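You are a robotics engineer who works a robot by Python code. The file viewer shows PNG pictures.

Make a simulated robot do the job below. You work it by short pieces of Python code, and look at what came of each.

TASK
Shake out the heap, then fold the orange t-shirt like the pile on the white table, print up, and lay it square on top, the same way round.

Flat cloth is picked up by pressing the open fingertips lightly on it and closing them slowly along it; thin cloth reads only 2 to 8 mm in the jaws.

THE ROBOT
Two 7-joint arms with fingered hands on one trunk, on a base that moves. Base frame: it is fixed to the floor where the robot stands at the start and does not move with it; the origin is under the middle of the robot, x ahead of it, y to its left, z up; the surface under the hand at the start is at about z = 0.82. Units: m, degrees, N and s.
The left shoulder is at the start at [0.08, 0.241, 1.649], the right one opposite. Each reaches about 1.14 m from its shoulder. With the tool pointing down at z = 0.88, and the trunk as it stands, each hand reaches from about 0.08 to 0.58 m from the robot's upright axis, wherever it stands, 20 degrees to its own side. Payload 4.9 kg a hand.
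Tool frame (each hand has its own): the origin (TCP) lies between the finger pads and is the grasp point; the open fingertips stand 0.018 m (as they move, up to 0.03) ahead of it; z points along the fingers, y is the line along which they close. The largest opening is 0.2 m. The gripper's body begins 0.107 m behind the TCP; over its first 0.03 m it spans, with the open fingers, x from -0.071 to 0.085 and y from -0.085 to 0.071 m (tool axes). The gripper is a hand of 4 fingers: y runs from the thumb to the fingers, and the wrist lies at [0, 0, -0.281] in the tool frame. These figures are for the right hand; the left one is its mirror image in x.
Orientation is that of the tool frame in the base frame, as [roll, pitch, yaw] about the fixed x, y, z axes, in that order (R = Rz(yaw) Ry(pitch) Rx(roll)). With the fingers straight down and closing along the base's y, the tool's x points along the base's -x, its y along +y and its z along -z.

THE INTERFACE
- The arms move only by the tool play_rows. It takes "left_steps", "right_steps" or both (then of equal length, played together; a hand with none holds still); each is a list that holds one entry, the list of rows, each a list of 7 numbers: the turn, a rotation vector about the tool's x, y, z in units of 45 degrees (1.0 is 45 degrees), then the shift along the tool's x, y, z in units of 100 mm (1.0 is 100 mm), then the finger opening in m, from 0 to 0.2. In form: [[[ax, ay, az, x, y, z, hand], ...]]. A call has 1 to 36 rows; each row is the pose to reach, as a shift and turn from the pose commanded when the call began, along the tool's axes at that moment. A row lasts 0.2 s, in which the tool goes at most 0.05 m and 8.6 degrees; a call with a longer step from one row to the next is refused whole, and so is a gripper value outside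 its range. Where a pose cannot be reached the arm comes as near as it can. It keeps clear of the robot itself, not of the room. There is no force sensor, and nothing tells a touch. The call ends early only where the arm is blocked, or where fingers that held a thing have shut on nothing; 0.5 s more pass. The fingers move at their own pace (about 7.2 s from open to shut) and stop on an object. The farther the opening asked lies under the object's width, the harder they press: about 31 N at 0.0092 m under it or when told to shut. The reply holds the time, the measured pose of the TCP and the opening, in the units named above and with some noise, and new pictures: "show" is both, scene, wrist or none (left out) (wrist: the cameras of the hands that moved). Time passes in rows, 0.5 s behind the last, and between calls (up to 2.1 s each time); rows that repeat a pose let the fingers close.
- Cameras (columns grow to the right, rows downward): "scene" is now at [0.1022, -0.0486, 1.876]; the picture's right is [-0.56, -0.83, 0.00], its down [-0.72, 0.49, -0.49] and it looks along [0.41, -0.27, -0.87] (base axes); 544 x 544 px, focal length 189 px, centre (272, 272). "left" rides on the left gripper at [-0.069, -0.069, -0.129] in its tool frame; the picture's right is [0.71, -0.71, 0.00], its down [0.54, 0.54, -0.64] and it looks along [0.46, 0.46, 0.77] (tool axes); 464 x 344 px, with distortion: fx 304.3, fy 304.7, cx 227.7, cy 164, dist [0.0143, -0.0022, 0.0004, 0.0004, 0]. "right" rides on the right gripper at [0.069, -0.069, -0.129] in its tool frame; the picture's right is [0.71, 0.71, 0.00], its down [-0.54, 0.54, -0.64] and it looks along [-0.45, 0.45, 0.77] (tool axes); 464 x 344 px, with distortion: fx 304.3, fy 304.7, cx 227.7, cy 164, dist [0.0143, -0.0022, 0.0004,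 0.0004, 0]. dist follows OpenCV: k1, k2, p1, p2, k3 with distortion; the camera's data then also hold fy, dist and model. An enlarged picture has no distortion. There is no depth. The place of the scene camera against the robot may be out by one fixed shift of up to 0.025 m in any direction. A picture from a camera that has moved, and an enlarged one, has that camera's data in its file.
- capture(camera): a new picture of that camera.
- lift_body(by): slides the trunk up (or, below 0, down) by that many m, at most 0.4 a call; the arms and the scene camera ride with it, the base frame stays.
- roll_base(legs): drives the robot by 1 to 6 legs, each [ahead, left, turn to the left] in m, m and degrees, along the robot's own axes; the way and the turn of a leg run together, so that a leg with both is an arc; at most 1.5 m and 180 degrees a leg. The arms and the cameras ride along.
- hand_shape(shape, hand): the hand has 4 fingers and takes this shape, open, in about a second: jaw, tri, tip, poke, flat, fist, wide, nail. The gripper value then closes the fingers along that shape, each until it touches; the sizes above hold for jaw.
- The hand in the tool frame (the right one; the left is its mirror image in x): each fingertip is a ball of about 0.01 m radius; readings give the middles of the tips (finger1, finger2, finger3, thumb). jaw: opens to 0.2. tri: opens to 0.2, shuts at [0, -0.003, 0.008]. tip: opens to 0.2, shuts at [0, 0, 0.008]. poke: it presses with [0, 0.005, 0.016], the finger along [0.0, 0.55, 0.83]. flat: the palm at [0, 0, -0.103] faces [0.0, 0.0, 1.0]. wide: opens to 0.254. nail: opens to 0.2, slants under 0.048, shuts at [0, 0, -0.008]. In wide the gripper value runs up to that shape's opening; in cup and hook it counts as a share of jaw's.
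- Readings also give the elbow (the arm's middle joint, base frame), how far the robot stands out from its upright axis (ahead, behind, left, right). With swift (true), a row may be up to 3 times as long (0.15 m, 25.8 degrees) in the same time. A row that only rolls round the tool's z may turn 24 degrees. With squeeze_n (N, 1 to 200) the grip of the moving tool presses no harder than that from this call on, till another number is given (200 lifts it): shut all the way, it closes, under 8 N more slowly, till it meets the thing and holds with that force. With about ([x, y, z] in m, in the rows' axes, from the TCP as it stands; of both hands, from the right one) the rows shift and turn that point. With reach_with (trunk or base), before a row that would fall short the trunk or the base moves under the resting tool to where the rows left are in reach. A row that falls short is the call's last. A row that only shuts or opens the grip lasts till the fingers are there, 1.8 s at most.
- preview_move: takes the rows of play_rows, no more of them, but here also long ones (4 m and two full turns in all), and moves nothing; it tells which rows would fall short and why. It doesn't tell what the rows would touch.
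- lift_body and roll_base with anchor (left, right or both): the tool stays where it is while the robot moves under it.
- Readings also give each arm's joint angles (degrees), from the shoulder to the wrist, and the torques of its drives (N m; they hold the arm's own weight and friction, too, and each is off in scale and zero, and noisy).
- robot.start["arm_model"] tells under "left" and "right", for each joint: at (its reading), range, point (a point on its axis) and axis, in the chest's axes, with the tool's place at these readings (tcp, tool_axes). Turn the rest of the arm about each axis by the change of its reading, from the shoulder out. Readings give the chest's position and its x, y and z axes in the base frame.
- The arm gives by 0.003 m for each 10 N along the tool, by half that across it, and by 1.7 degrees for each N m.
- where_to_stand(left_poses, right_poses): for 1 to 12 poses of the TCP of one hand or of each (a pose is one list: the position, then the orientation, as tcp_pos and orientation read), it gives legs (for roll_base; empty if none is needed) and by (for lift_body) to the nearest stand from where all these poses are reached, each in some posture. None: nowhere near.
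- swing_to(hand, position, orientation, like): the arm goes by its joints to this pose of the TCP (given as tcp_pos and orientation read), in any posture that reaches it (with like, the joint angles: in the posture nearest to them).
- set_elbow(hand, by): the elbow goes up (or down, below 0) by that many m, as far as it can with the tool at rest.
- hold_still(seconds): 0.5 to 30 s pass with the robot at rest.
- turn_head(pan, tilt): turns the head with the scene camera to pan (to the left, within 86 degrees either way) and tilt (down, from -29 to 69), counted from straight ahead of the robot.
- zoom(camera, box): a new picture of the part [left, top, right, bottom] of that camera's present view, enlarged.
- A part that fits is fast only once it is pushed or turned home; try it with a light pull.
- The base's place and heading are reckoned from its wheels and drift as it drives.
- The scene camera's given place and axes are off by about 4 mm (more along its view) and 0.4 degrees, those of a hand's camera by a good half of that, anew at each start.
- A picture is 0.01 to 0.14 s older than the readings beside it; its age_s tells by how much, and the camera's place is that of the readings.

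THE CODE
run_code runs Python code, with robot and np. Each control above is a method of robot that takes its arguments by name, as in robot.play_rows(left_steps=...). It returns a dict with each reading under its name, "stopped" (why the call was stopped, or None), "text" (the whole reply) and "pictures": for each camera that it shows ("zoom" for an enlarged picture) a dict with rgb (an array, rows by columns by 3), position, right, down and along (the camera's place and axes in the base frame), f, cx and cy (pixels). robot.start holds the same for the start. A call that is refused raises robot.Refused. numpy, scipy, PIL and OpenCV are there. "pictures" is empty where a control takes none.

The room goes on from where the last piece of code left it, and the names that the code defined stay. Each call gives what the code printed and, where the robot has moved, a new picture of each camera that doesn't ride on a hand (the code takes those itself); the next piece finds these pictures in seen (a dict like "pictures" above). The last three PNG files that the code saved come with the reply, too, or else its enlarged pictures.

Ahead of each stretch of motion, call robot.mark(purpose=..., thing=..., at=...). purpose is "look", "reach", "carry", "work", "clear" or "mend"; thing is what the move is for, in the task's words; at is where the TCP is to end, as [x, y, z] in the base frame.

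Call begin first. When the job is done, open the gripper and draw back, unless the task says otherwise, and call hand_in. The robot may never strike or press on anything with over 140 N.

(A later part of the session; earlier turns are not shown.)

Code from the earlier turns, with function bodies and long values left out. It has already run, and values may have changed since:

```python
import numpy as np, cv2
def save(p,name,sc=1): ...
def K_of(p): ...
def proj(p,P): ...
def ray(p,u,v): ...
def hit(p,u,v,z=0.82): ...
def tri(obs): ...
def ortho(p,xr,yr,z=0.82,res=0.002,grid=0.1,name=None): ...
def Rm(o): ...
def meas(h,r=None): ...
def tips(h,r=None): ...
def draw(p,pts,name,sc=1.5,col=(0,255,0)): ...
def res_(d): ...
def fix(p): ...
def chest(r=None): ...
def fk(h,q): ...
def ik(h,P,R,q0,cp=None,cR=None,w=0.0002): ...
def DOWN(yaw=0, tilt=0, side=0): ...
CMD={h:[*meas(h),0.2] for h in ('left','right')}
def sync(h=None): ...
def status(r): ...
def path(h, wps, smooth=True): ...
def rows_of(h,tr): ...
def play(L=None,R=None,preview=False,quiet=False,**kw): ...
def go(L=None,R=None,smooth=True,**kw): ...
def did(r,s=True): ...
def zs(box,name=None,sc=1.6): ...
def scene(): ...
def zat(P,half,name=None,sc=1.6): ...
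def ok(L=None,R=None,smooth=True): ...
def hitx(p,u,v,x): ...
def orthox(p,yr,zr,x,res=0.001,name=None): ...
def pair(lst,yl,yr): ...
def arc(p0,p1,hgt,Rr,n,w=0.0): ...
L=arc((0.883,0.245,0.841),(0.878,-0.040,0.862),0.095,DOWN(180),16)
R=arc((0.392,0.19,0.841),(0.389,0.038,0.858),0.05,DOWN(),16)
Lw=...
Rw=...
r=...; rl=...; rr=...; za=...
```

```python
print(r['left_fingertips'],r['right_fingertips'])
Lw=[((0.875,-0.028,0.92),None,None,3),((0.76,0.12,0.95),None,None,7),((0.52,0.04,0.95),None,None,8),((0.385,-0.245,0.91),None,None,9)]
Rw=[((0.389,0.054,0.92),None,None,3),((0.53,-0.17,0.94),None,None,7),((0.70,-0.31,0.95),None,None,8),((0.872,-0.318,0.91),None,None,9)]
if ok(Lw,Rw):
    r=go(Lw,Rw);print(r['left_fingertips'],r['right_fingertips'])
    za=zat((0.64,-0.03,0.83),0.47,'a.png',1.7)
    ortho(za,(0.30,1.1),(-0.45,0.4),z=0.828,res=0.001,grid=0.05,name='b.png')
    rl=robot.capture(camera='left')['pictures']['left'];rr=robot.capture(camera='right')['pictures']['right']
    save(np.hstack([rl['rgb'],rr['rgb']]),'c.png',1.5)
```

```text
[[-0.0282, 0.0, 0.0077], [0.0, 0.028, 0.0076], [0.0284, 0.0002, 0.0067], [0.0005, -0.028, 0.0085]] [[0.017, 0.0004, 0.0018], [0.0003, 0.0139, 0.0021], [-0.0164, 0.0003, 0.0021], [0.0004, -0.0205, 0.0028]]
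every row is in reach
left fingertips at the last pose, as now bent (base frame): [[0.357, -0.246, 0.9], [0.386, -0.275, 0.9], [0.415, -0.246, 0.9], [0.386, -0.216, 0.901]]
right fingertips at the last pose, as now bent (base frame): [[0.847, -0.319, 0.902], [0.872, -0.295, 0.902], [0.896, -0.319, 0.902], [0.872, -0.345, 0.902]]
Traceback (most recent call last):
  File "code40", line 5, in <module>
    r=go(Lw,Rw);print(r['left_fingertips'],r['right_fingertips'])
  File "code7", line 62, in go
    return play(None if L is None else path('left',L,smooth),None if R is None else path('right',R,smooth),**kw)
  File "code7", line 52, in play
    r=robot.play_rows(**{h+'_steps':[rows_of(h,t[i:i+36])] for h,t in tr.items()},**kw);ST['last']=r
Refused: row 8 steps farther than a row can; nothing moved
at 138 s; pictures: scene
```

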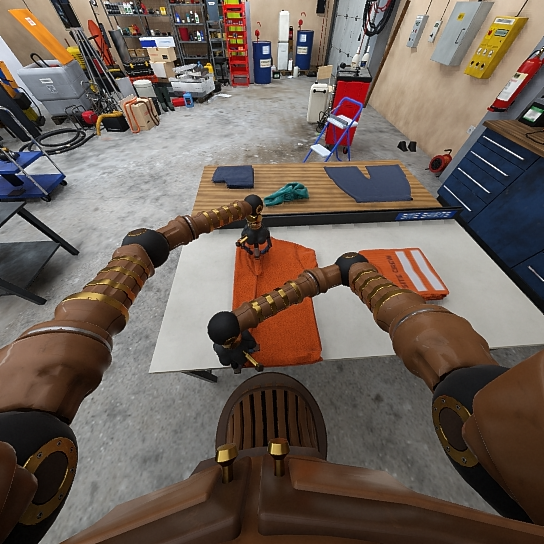

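```python
Lw=[((0.875,-0.028,0.92),None,None,3),((0.76,0.12,0.95),None,None,9),((0.52,0.04,0.95),None,None,8),((0.385,-0.245,0.91),None,None,10)]
Rw=[((0.389,0.054,0.92),None,None,3),((0.53,-0.17,0.94),None,None,9),((0.70,-0.31,0.95),None,None,8),((0.872,-0.318,0.91),None,None,10)]
def maxstep(h,w):
    P=np.array([CMD[h][0]]+[t[0] for t in path(h,w)]);return np.linalg.norm(np.diff(P,axis=0),axis=1).max()
print(maxstep('left',Lw),maxstep('right',Rw))
if ok(Lw,Rw):
    r=go(Lw,Rw);print(r['left_fingertips'],r['right_fingertips'])
    za=zat((0.64,-0.03,0.83),0.47,'a.png',1.7)
    ortho(za,(0.30,1.1),(-0.45,0.4),z=0.828,res=0.001,grid=0.05,name='b.png')
    rl=robot.capture(camera='left')['pictures']['left'];rr=robot.capture(camera='right')['pictures']['right']
    save(np.hstack([rl['rgb'],rr['rgb']]),'c.png',1.5)
```

```text
0.038978793514215716 0.03912107991633687
every row is in reach
left fingertips at the last pose, as now bent (base frame): [[0.357, -0.246, 0.9], [0.386, -0.275, 0.9], [0.415, -0.246, 0.9], [0.386, -0.216, 0.901]]
right fingertips at the last pose, as now bent (base frame): [[0.847, -0.319, 0.902], [0.872, -0.295, 0.902], [0.896, -0.319, 0.902], [0.872, -0.345, 0.902]]
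t 145.2 stopped None
left [ 0.3859 -0.2464  0.9081] [-1.797e+02  1.000e-01  1.000e-01] w 0.0402 q [-4.6, 62.3, -95.8, 116.1, 62.5, -97.4, 30.5] elb [0.558, 0.128, 1.158]
right [ 0.8721 -0.3194  0.908 ] [180.    0.  179.9] w 0.0395 q [41.1, 78.4, -98.2, 77.8, 79.9, -79.5, -51.4] elb [0.524, -0.537, 1.274]
base [0.09, -0.0409, -0.2] chest [0.0945, -0.0424, 1.3696]
[[-0.0292, 0.0005, 0.0078], [0.0005, 0.0292, 0.0077], [0.0287, 0.0005, 0.0072], [-0.0003, -0.0298, 0.0086]] [[0.029, -0.0001, 0.0081], [-0.0005, 0.0298, 0.0079], [-0.0293, 0.0, 0.0077], [0.0002, -0.0301, 0.0085]]
at 145 s; pictures: scene, a.png, b.png, c.png
```

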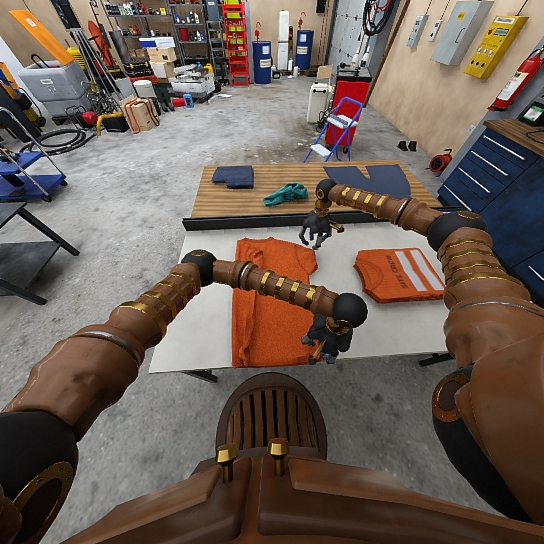

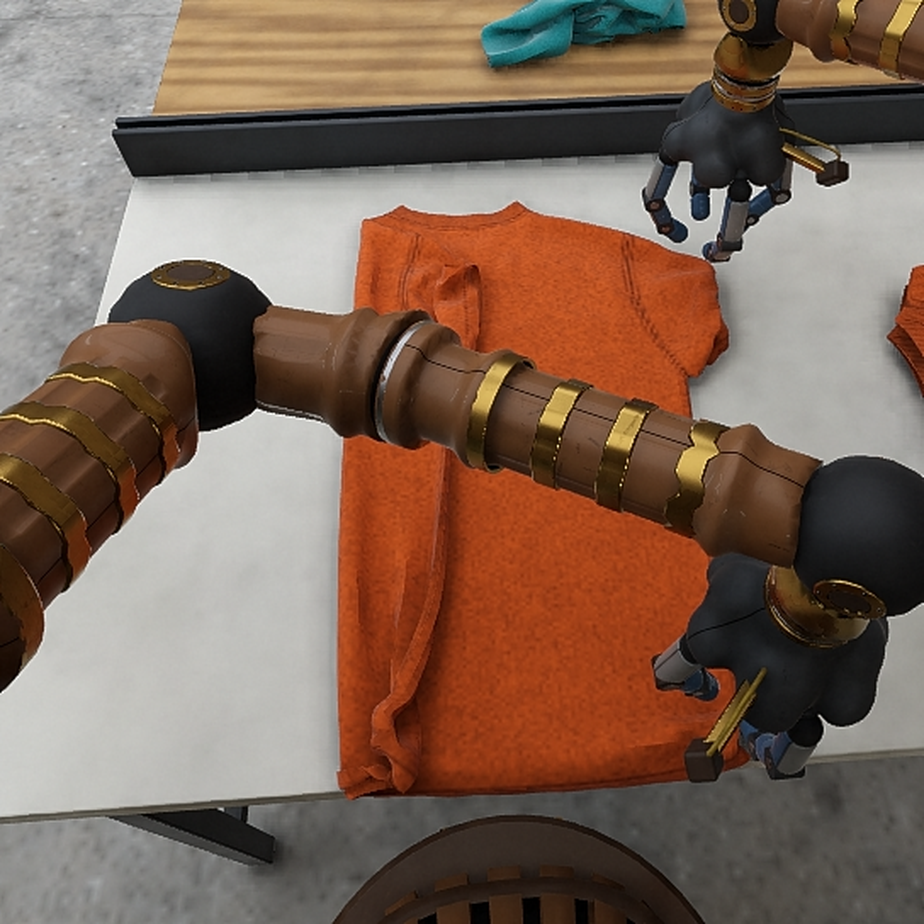

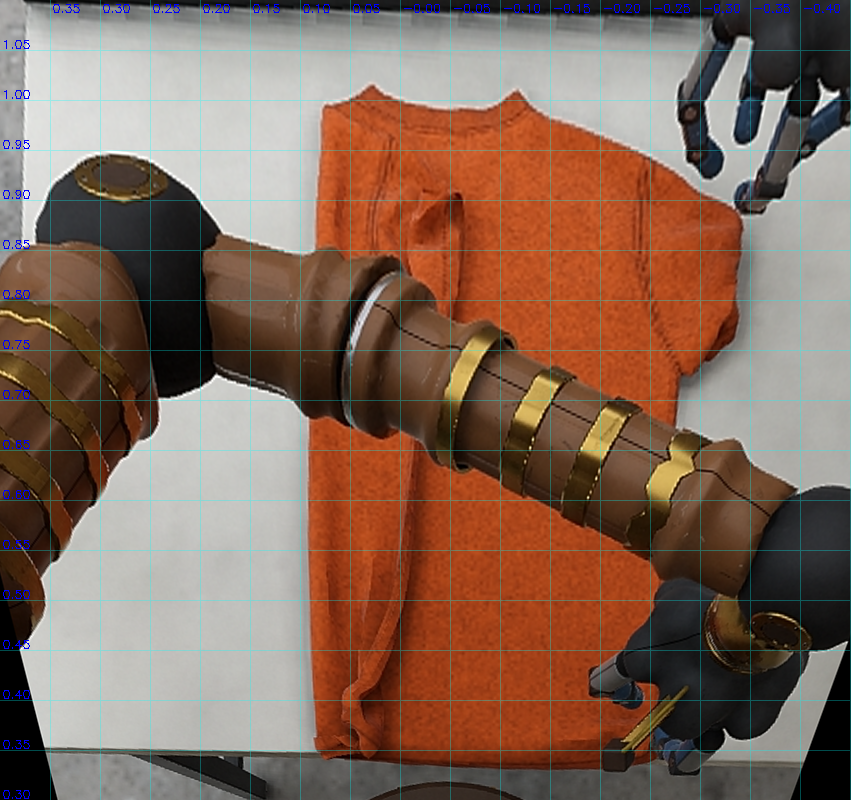

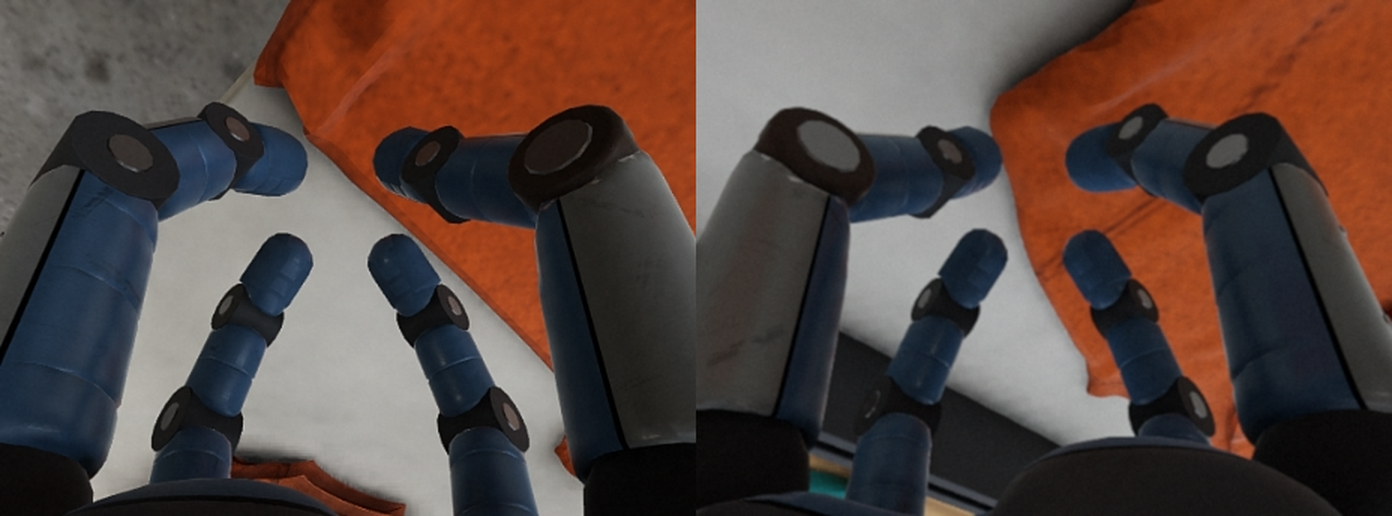

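```python
print('hem edge',hit(rl,305/1.5,133/1.5,0.826),hit(rl,550/1.5,365/1.5,0.826),hit(rl,255/1.5,80/1.5,0.826))
print('sleeve',hit(rr,(993-696)/1.5,110/1.5,0.83),hit(rr,(1025-696)/1.5,250/1.5,0.826))
robot.mark(purpose='reach',thing='right sleeve and right hem corner of the orange t-shirt',at=[0.866,-0.322,0.841])
r=go([((0.382,-0.260,0.841),DOWN(180),0.03,5),(None,None,0.0,2)],[((0.866,-0.322,0.841),DOWN(),0.04,5),(None,None,0.0,2)])
print(r['left_fingertips'],r['right_fingertips'])
def lean(tr,yaw,s0,s1):
    n=len(tr);return [(p,DOWN(yaw,0,s0+(s1-s0)*(i+1)/n),w) for i,(p,_,w) in enumerate(tr)]
robot.mark(purpose='work',thing='fold the right side of the orange t-shirt',at=[0.868,-0.09,0.865])
L=lean(arc((0.382,-0.260,0.841),(0.382,-0.150,0.858),0.04,None,16),180,0,-25);R=lean(arc((0.866,-0.322,0.841),(0.868,-0.090,0.866),0.08,None,16),0,0,-25)
if play(L,R,preview=True)['text'].startswith('every'):
    r=play(L,R)
    za=zat((0.64,-0.03,0.83),0.47,'a.png',1.7)
    ortho(za,(0.30,1.1),(-0.45,0.4),z=0.828,res=0.001,grid=0.05,name='b.png')
    rl=robot.capture(camera='left')['pictures']['left'];rr=robot.capture(camera='right')['pictures']['right']
    save(np.hstack([rl['rgb'],rr['rgb']]),'c.png',1.2)
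```

```text
hem edge [ 0.37741468 -0.26290093  0.826     ] [ 0.64007022 -0.27204005  0.826     ] [ 0.34329095 -0.25974142  0.826     ]
sleeve [ 0.88111705 -0.34003547  0.83      ] [ 0.93564828 -0.26654187  0.826     ]
t 148.5 stopped None
left [ 0.3841 -0.2623  0.8443] [-1.799e+02 -1.000e-01  2.000e-01] w 0.0 q [-6.0, 59.1, -99.8, 109.7, 57.5, -92.2, 28.0] elb [0.542, 0.121, 1.134]
right [ 0.8671 -0.3233  0.8425] [179.8   0.2 179.9] w 0.0034 q [40.5, 74.1, -101.0, 74.0, 77.1, -75.0, -53.1] elb [0.519, -0.528, 1.239]
base [0.0901, -0.0409, -0.2] chest [0.093, -0.0416, 1.3694]
[[-0.0073, 0.0013, 0.012], [-0.0001, 0.0111, 0.0129], [0.0072, 0.0008, 0.0122], [0.0005, -0.0093, 0.0116]] [[0.0124, 0.0009, 0.0071], [-0.0001, 0.0153, 0.0082], [-0.0123, 0.0011, 0.0091], [-0.0001, -0.011, 0.0091]]
every row is in reach
left fingertips at the last pose, as now bent (base frame): [[0.376, -0.157, 0.846], [0.383, -0.167, 0.849], [0.39, -0.157, 0.846], [0.383, -0.148, 0.842]]
right fingertips at the last pose, as now bent (base frame): [[0.855, -0.093, 0.859], [0.868, -0.081, 0.851], [0.88, -0.094, 0.857], [0.868, -0.105, 0.862]]
t 152.9 stopped None
left [ 0.383  -0.1508  0.8564] [ 1.553e+02  2.000e-01 -1.000e-01] w 0.0003 q [31.4, 58.0, -121.0, 135.0, 37.5, -70.9, 22.4] elb [0.501, 0.363, 1.114]
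right [ 0.8679 -0.0904  0.8651] [-155.3    0.   179.8] w 0.0032 q [3.4, 77.6, -105.1, 56.0, 73.6, -91.1, -32.8] elb [0.604, -0.267, 1.262]
base [0.0901, -0.0409, -0.2] chest [0.0945, -0.0391, 1.3689]
at 154 s; pictures: scene, a.png, b.png, c.png
```

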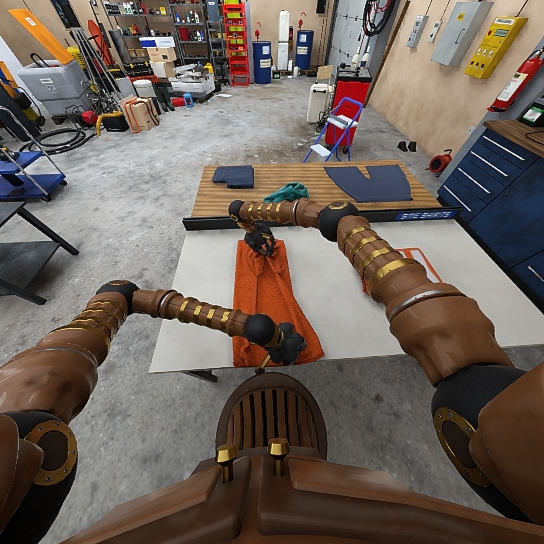

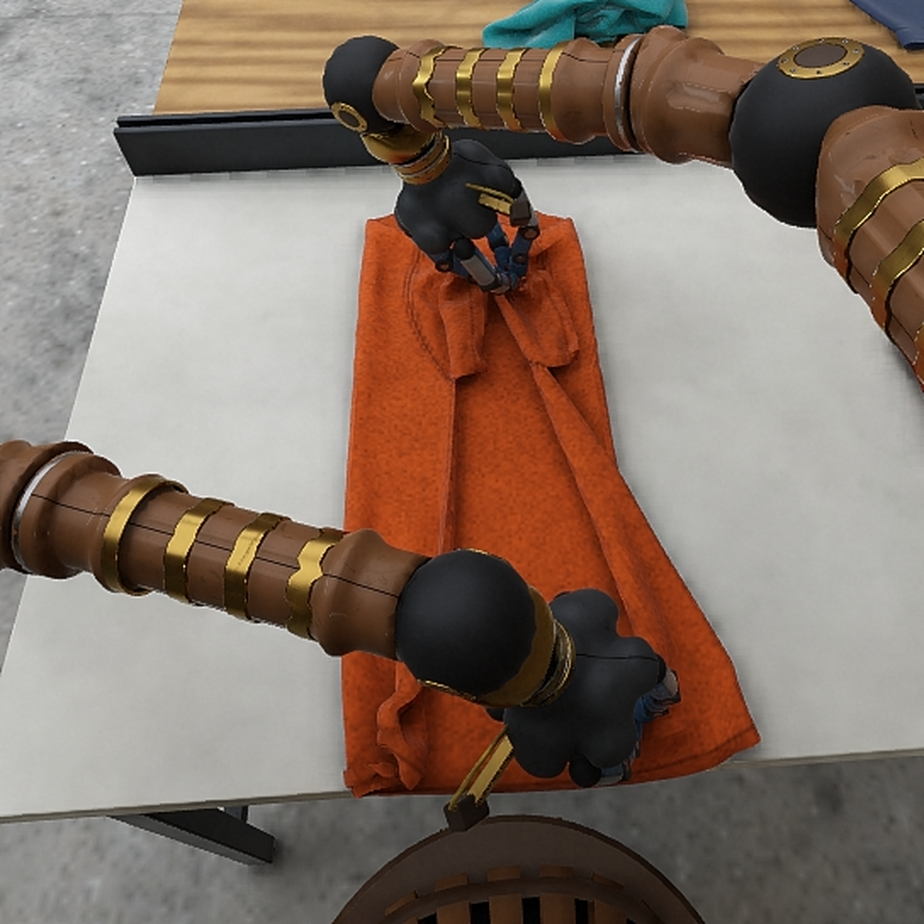

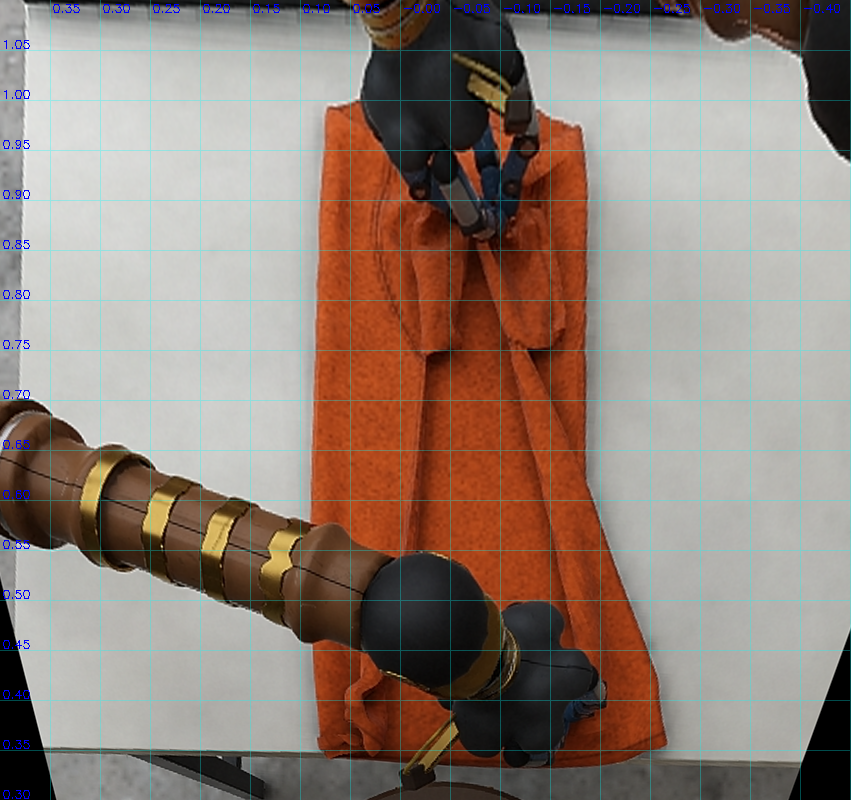

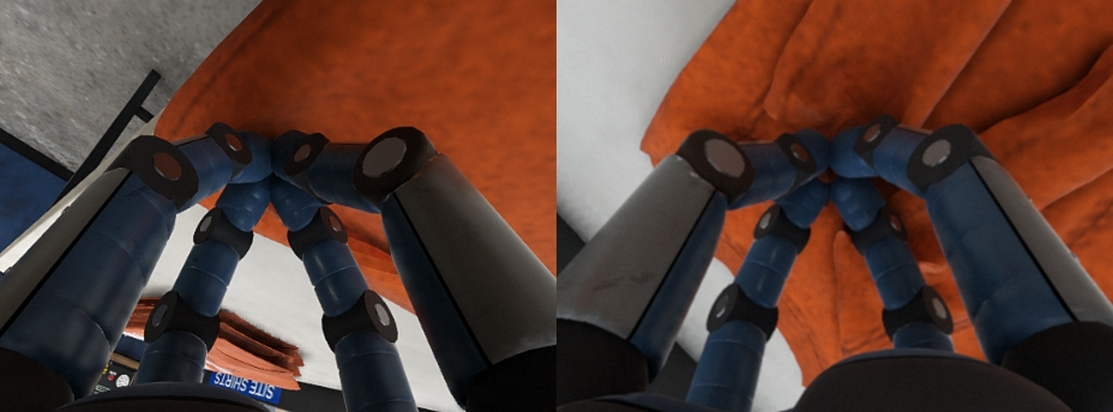

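```python
print(r['left_fingertips'])
robot.mark(purpose='mend',thing='right hem corner of the orange t-shirt',at=[0.385,-0.246,0.90])
Lw=[((0.382,-0.17,0.89),DOWN(180,0,-18),0.042,3),((0.385,-0.246,0.90),DOWN(180),None,5)]
if ok(L=Lw):
    r=go(L=Lw)
    za=zat((0.47,-0.14,0.83),0.2,'a.png',1.7)
    rl=robot.capture(camera='left')['pictures']['left']
    draw(rl,[(0.385,-0.246,0.826),(0.355,-0.265,0.826),(0.42,-0.258,0.826)],'b.png',1.8)
```

```text
[[-0.0104, 0.0011, 0.0094], [-0.0008, 0.0124, 0.0092], [0.0103, 0.0016, 0.0091], [0.0005, -0.0111, 0.0081]]
every row is in reach
left fingertips at the last pose, as now bent (base frame): [[0.375, -0.248, 0.889], [0.386, -0.26, 0.889], [0.397, -0.248, 0.889], [0.386, -0.236, 0.89]]
t 155.9 stopped None
left [ 0.3863 -0.2479  0.898 ] [ 1.8e+02  0.0e+00 -1.0e-01] w 0.0424 q [-4.7, 61.6, -96.3, 115.3, 61.4, -96.8, 29.8] elb [0.555, 0.128, 1.152]
right [ 0.8682 -0.0909  0.8649] [-155.3    0.   179.8] w 0.0032 q [3.4, 77.6, -105.1, 56.0, 73.6, -91.1, -32.8] elb [0.604, -0.266, 1.262]
base [0.09, -0.0409, -0.2] chest [0.0947, -0.0403, 1.3684]
at 156 s; pictures: scene, a.png, b.png
```

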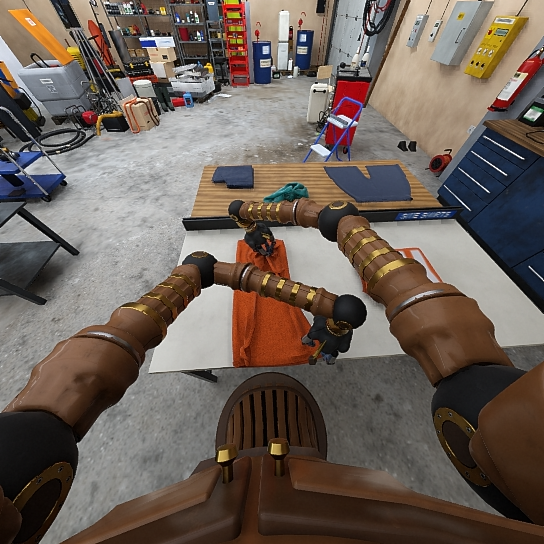

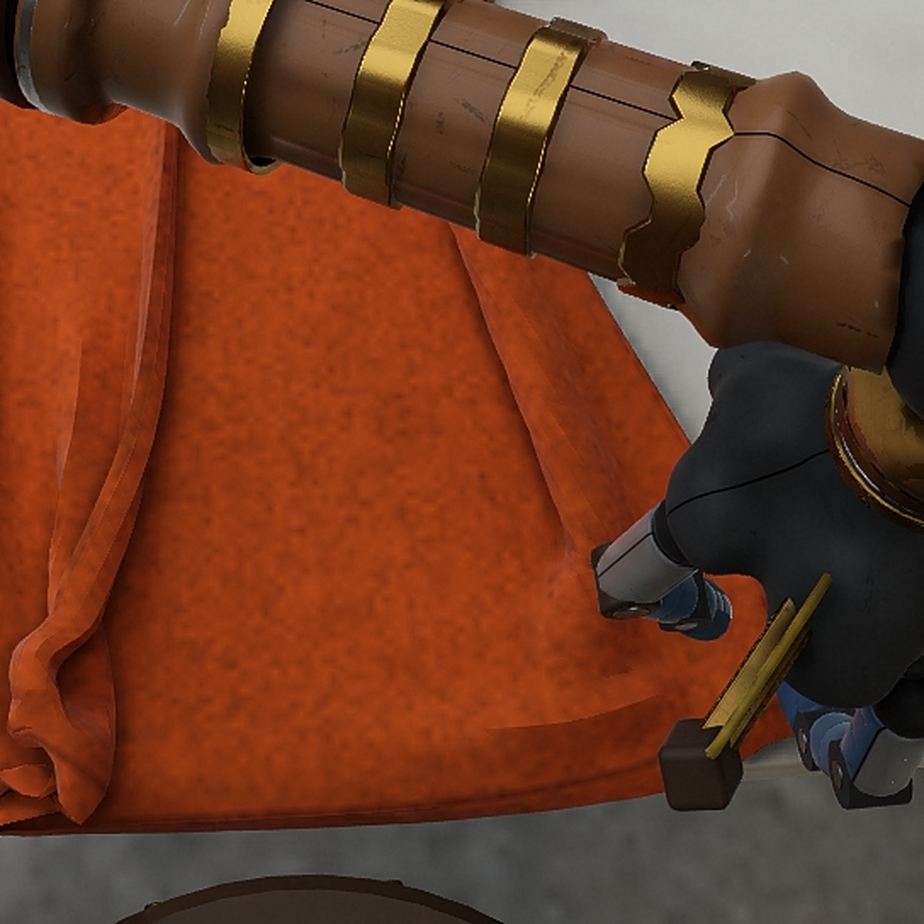

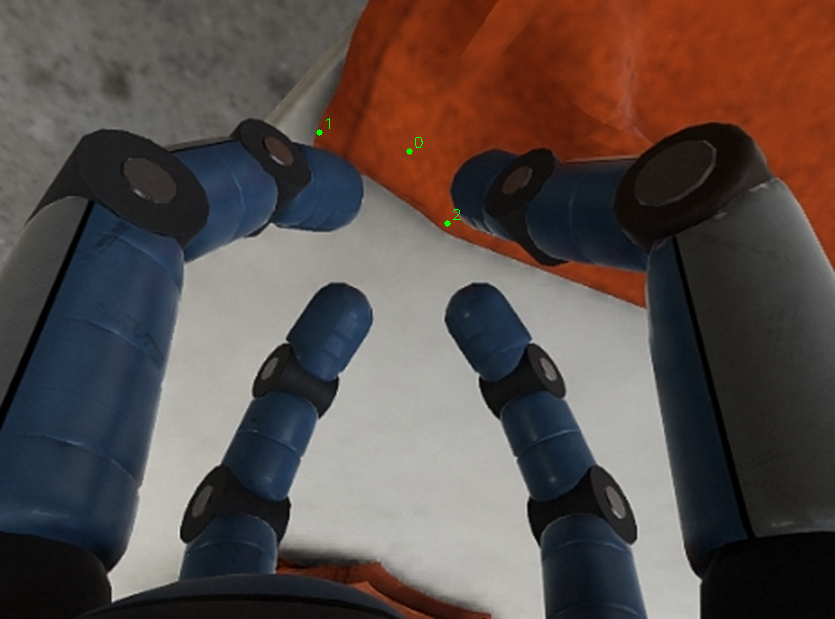

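```python
robot.mark(purpose='mend',thing='right hem corner of the orange t-shirt',at=[0.386,-0.248,0.841])
r=go([((0.386,-0.248,0.8405),DOWN(180),0.042,4),(None,None,0.0,2)]);print(r['left_fingertips'])
robot.mark(purpose='work',thing='fold the right side of the orange t-shirt',at=[0.384,-0.152,0.865])
L=lean(arc((0.386,-0.248,0.8405),(0.384,-0.152,0.864),0.035,None,12),180,0,-33)
if play(L,preview=True)['text'].startswith('every'):
    r=play(L);print(r['left_fingertips'])
    za=zat((0.64,-0.03,0.83),0.47,'a.png',1.7)
    ortho(za,(0.30,1.1),(-0.45,0.4),z=0.828,res=0.001,grid=0.05,name='b.png')
    rl=robot.capture(camera='left')['pictures']['left'];save(rl,'c.png',1.8)
```

```text
t 159.7 stopped None
left [ 0.3871 -0.2502  0.8414] [ 1.799e+02  1.000e-01 -2.000e-01] w 0.0025 q [-4.1, 58.7, -100.7, 111.0, 57.0, -92.2, 27.3] elb [0.542, 0.133, 1.13]
right [ 0.868  -0.0908  0.865 ] [-155.3    0.   179.8] w 0.0032 q [3.3, 77.5, -105.1, 55.8, 73.6, -91.0, -32.9] elb [0.604, -0.266, 1.262]
base [0.09, -0.0409, -0.2] chest [0.0943, -0.0402, 1.3692]
[[-0.0107, 0.0023, 0.0078], [0.0004, 0.0091, 0.01], [0.0134, 0.0033, 0.0078], [0.0005, -0.0103, 0.0072]]
every row is in reach
left fingertips at the last pose, as now bent (base frame): [[0.374, -0.159, 0.857], [0.386, -0.166, 0.859], [0.398, -0.16, 0.858], [0.385, -0.148, 0.85]]
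t 162.6 stopped None
left [ 0.3847 -0.1527  0.8626] [ 1.471e+02  3.000e-01 -1.000e-01] w 0.0025 q [38.8, 57.5, -125.3, 136.2, 33.4, -61.6, 19.0] elb [0.473, 0.403, 1.109]
right [ 0.8683 -0.0899  0.8651] [-155.2    0.   179.8] w 0.0032 q [3.3, 77.5, -105.1, 55.7, 73.6, -91.0, -33.0] elb [0.604, -0.266, 1.262]
base [0.09, -0.0409, -0.2] chest [0.0943, -0.0385, 1.3696]
[[-0.0107, 0.0023, 0.0078], [0.0004, 0.0091, 0.01], [0.0134, 0.0033, 0.0078], [0.0005, -0.0103, 0.0072]]
at 163 s; pictures: scene, a.png, b.png, c.png
```

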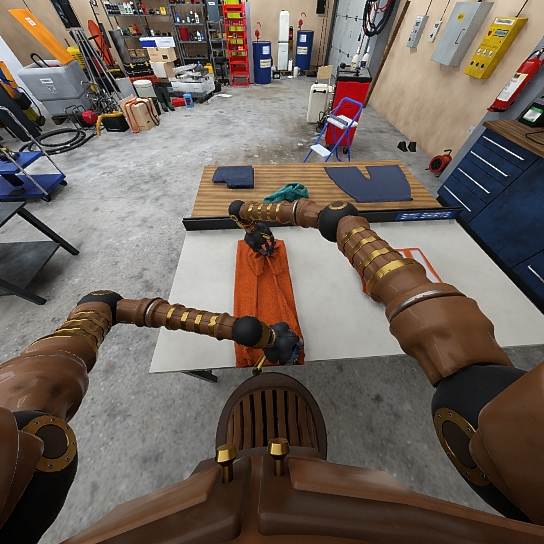

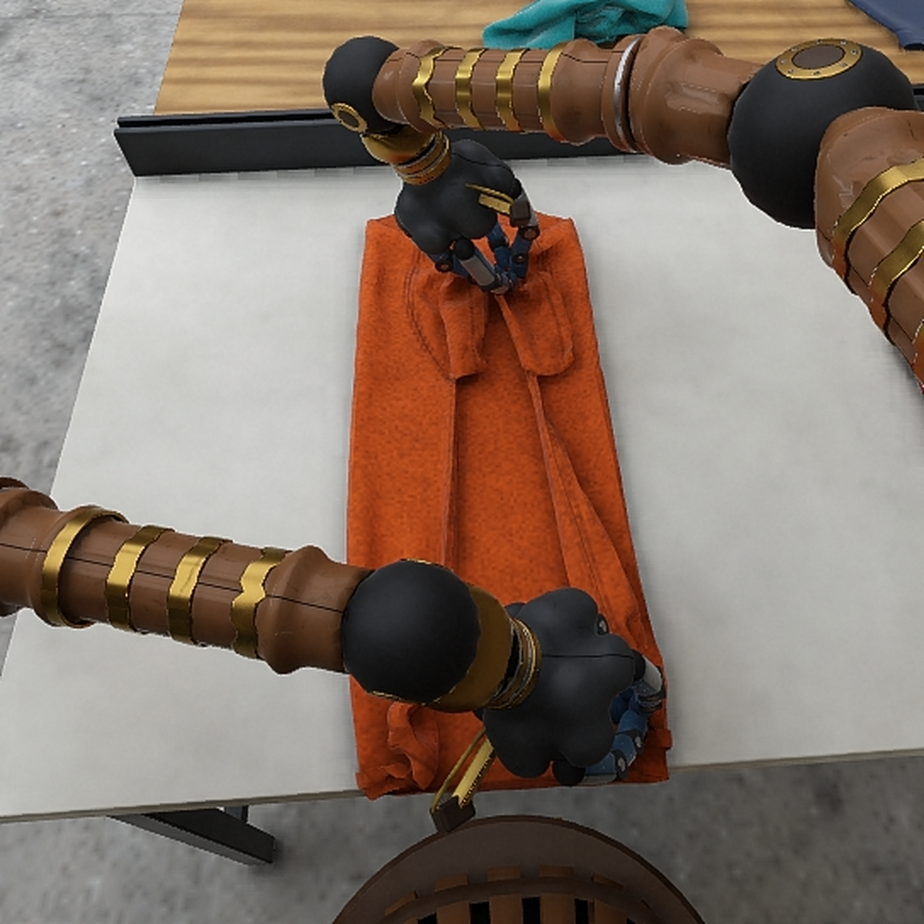

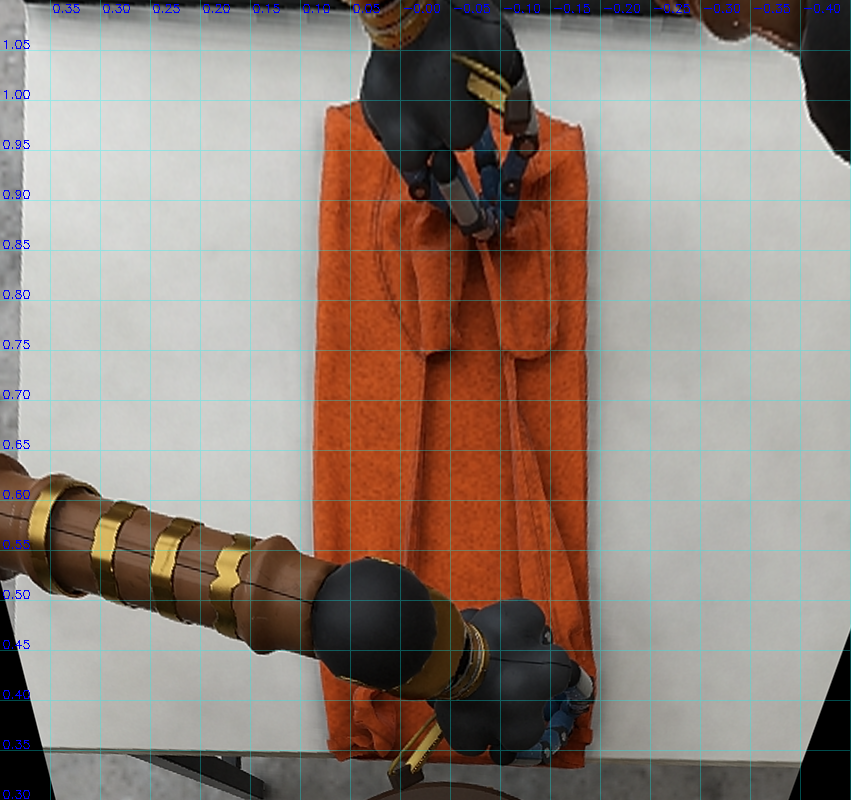

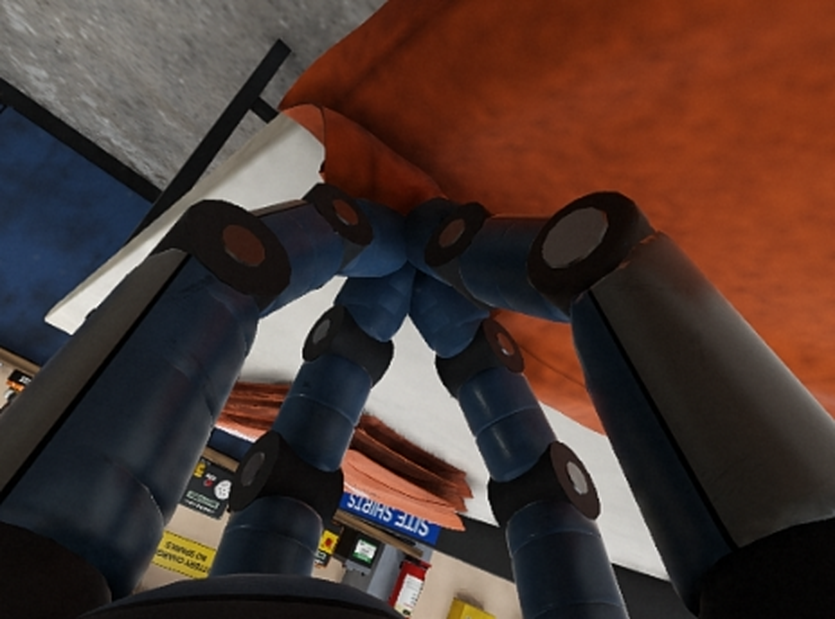

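```python
robot.mark(purpose='work',thing='slide the folded strip to the table edge',at=[0.338,-0.147,0.858])
Lw=[((0.338,-0.147,0.857),None,None,6)];Rw=[((0.826,-0.090,0.862),None,None,6)]
if ok(Lw,Rw):
    r=go(Lw,Rw);print(r['left_fingertips'])
    za=zat((0.62,-0.03,0.83),0.47,'a.png',1.7)
    ortho(za,(0.25,1.05),(-0.35,0.25),z=0.828,res=0.001,grid=0.05,name='b.png')
```

```text
every row is in reach
left fingertips at the last pose, as now bent (base frame): [[0.328, -0.154, 0.85], [0.34, -0.161, 0.852], [0.352, -0.155, 0.851], [0.339, -0.143, 0.843]]
right fingertips at the last pose, as now bent (base frame): [[0.813, -0.093, 0.855], [0.826, -0.082, 0.848], [0.838, -0.094, 0.853], [0.826, -0.105, 0.858]]
t 165.1 stopped None
left [ 0.3392 -0.148   0.8554] [ 1.472e+02  3.000e-01 -1.000e-01] w 0.0025 q [40.0, 54.3, -130.9, 139.1, 26.2, -64.7, 22.3] elb [0.454, 0.401, 1.087]
right [ 0.8269 -0.0898  0.861 ] [-1.552e+02  1.000e-01  1.798e+02] w 0.0032 q [7.3, 77.0, -105.3, 66.5, 72.1, -92.9, -26.2] elb [0.603, -0.297, 1.258]
base [0.0901, -0.0409, -0.2] chest [0.0942, -0.0389, 1.3696]
[[-0.0107, 0.0023, 0.0078], [0.0004, 0.0091, 0.01], [0.0134, 0.0033, 0.0078], [0.0005, -0.0103, 0.0072]]
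at 165 s; pictures: scene, a.png, b.png
```

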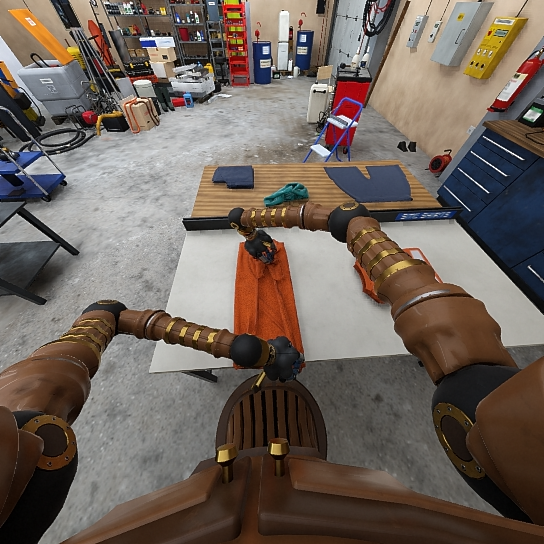

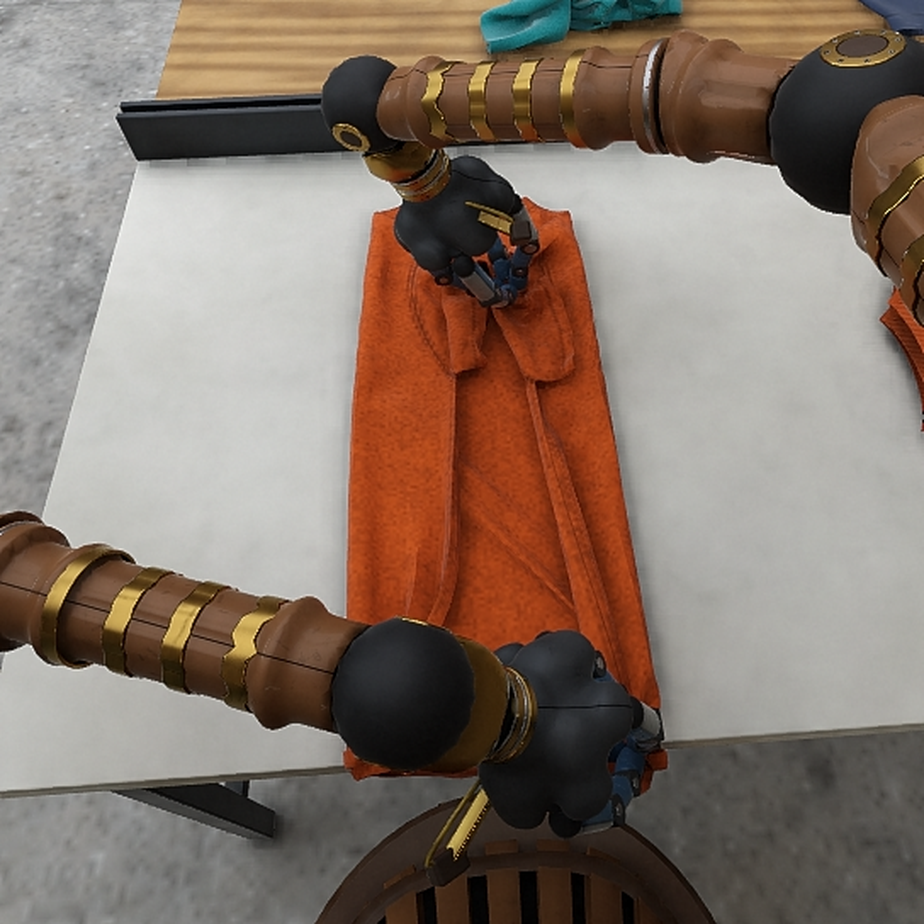

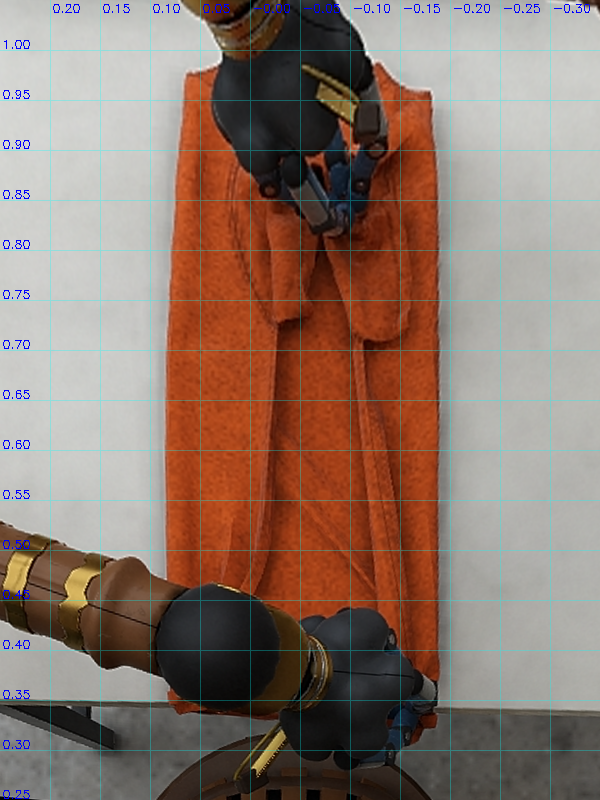

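```python
robot.mark(purpose='clear',thing='right side of the orange t-shirt',at=[0.345,-0.11,0.92])
Lw=[((0.338,-0.145,0.863),None,0.04,2),(None,None,None,1),((0.345,-0.11,0.92),DOWN(180,0,-25),None,3),((0.385,0.06,0.91),DOWN(180),None,7)]
Rw=[((0.828,-0.088,0.866),None,0.04,2),(None,None,None,1),((0.84,-0.07,0.92),DOWN(0,0,-20),None,3),((0.935,-0.165,0.91),DOWN(),None,7)]
if ok(Lw,Rw):
    r=go(Lw,Rw)
    za=zat((0.62,-0.03,0.83),0.47,'a.png',1.7)
    ortho(za,(0.25,1.05),(-0.35,0.25),z=0.828,res=0.001,grid=0.05,name='b.png')
    rl=robot.capture(camera='left')['pictures']['left'];rr=robot.capture(camera='right')['pictures']['right']
    save(np.hstack([rl['rgb'],rr['rgb']]),'c.png',1.5)
```

```text
left hand would fall short: row 8, 9, 10, 11, 12, 13 (row 8: joint 4 at its end (1 is at the shoulder); short by 0.021 m and 3.0 degrees; the last pose is in reach with the trunk moved by 0.05 m; with reach_with the robot looks for a place from which the rows are in reach)
left fingertips at the last pose, as now bent (base frame): [[0.375, 0.057, 0.901], [0.387, 0.05, 0.899], [0.399, 0.056, 0.901], [0.386, 0.07, 0.901]]
right fingertips at the last pose, as now bent (base frame): [[0.922, -0.165, 0.902], [0.935, -0.152, 0.901], [0.947, -0.165, 0.9], [0.935, -0.177, 0.9]]
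at 165 s; pictures: scene
```

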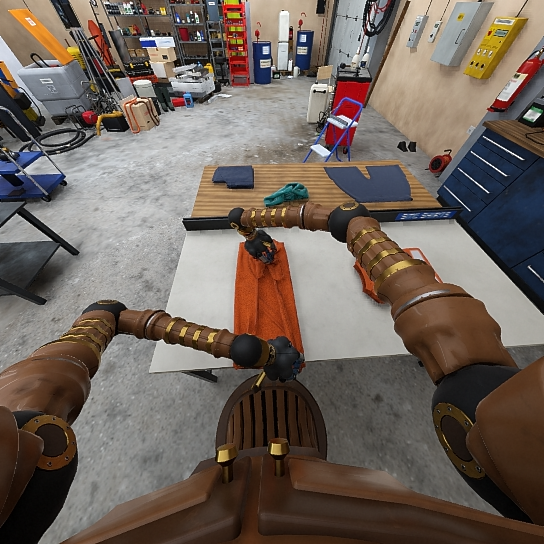

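```python
robot.mark(purpose='reach',thing='left hem corner and left shoulder of the orange t-shirt',at=[0.385,0.06,0.91])
Lw=[((0.338,-0.145,0.863),None,0.04,2),(None,None,None,1),((0.36,-0.125,0.915),DOWN(180,0,-25),None,3),((0.56,0.06,0.95),DOWN(180,0,-5),None,8),((0.78,0.12,0.95),DOWN(180),None,7),((0.945,0.052,0.91),DOWN(180),None,9)]
Rw=[((0.828,-0.088,0.866),None,0.04,2),(None,None,None,1),((0.83,-0.075,0.92),DOWN(0,0,-20),None,3),((0.69,-0.22,0.95),DOWN(),None,8),((0.53,-0.14,0.94),DOWN(),None,7),((0.385,0.06,0.91),DOWN(),None,9)]
print(maxstep('left',Lw),maxstep('right',Rw))
if ok(Lw,Rw):
    r=go(Lw,Rw)
    za=zat((0.62,-0.03,0.83),0.47,'a.png',1.7)
    ortho(za,(0.25,1.05),(-0.35,0.25),z=0.828,res=0.001,grid=0.05,name='b.png')
    rl=robot.capture(camera='left')['pictures']['left'];rr=robot.capture(camera='right')['pictures']['right']
    save(np.hstack([rl['rgb'],rr['rgb']]),'c.png',1.5)
```

```text
0.04108959204133566 0.034890295895826984
every row is in reach
left fingertips at the last pose, as now bent (base frame): [[0.935, 0.049, 0.901], [0.947, 0.042, 0.899], [0.959, 0.048, 0.901], [0.946, 0.062, 0.901]]
right fingertips at the last pose, as now bent (base frame): [[0.372, 0.06, 0.903], [0.385, 0.073, 0.902], [0.397, 0.06, 0.901], [0.385, 0.048, 0.901]]
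t 172.2 stopped None
left [0.9461 0.0509 0.909 ] [-1.8e+02 -1.0e-01  0.0e+00] w 0.04 q [15.1, 79.6, -97.2, 53.7, 85.5, -77.7, -50.3] elb [0.602, 0.276, 1.283]
right [0.3858 0.0595 0.9101] [-179.9   -0.2 -180. ] w 0.0404 q [10.3, 62.8, -103.4, 130.2, 60.8, -98.1, 31.1] elb [0.5621, -0.312, 1.155]
base [0.09, -0.0409, -0.2] chest [0.095, -0.0389, 1.3686]
at 172 s; pictures: scene, a.png, b.png, c.png
```

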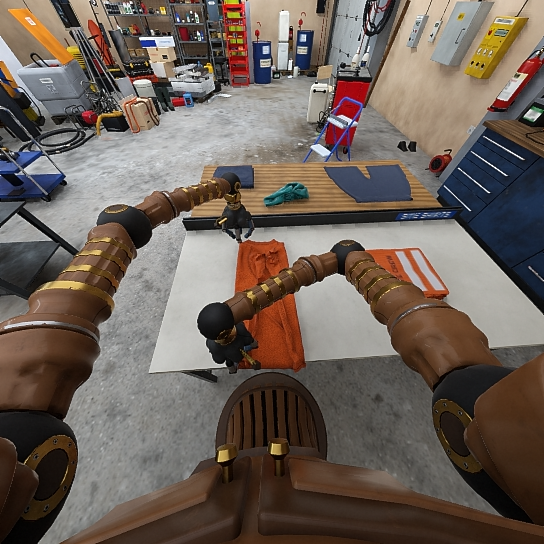

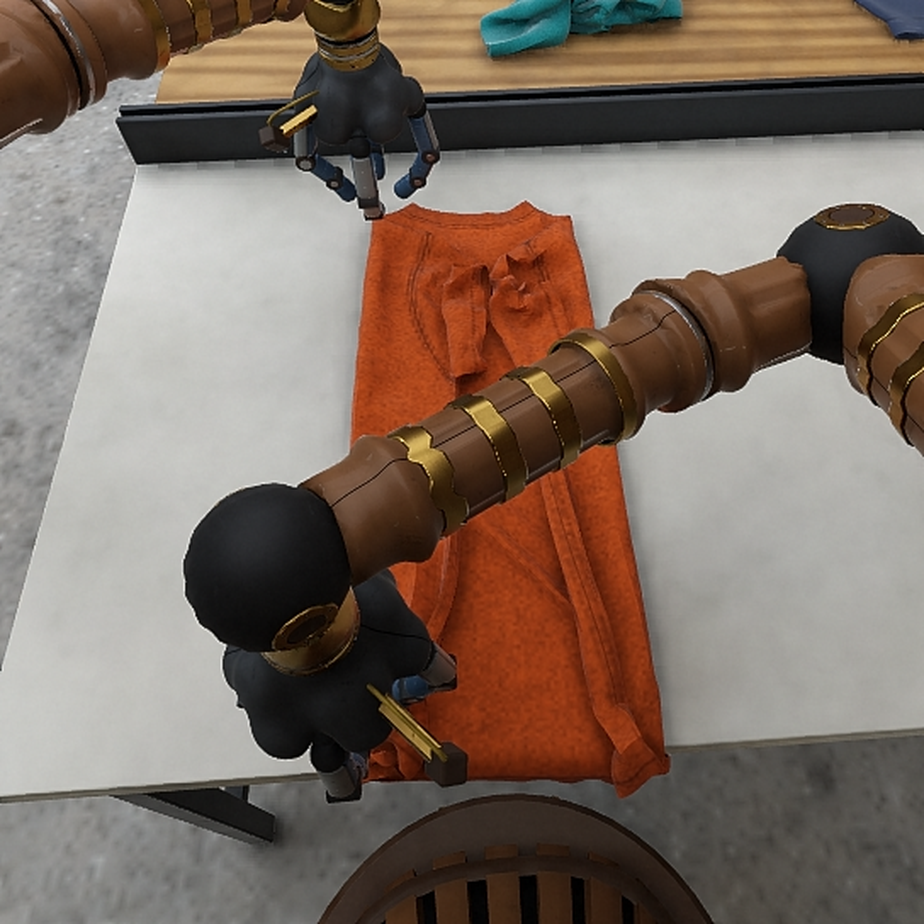

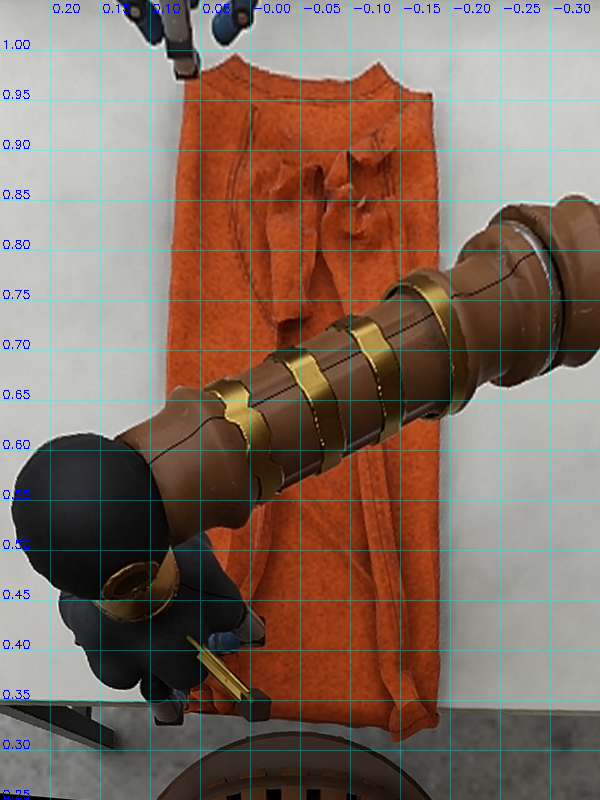

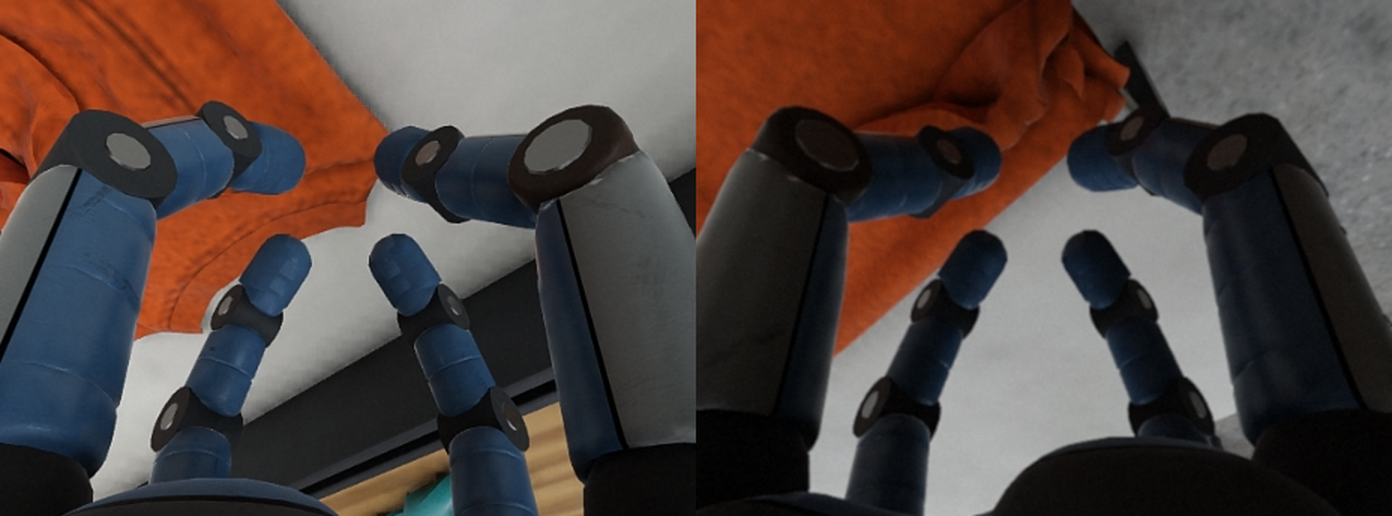

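```python
robot.mark(purpose='work',thing='slide the folded strip to the table edge',at=[0.385,0.035,0.844])
Rw=[((0.43,0.04,0.87),None,None,3),((0.43,0.04,0.8435),None,None,3),((0.385,0.038,0.8435),None,None,6)]
if ok(R=Rw):
    r=go(R=Rw);print(r['right_fingertips'])
    za=zat((0.62,-0.03,0.83),0.47,'a.png',1.7)
    ortho(za,(0.25,1.05),(-0.35,0.25),z=0.828,res=0.001,grid=0.05,name='b.png')
    rr=robot.capture(camera='right')['pictures']['right'];save(rr,'c.png',1.5)
```

```text
every row is in reach
right fingertips at the last pose, as now bent (base frame): [[0.355, 0.037, 0.835], [0.385, 0.067, 0.835], [0.415, 0.037, 0.835], [0.385, 0.007, 0.835]]
t 175.1 stopped None
left [0.9461 0.0509 0.9092] [-180.    -0.2    0. ] w 0.04 q [15.1, 79.5, -97.2, 53.5, 85.4, -77.7, -50.3] elb [0.602, 0.276, 1.283]
right [0.3863 0.0373 0.8446] [-1.798e+02 -1.000e-01 -1.800e+02] w 0.0396 q [15.4, 59.7, -112.2, 127.8, 53.1, -93.1, 27.5] elb [0.543, -0.345, 1.131]
base [0.0901, -0.0409, -0.2] chest [0.0948, -0.0391, 1.3696]
[[0.0289, -0.0002, 0.008], [0.0003, 0.0301, 0.0085], [-0.03, -0.0002, 0.0081], [0.0001, -0.0297, 0.0082]]
at 176 s; pictures: scene, a.png, b.png, c.png
```

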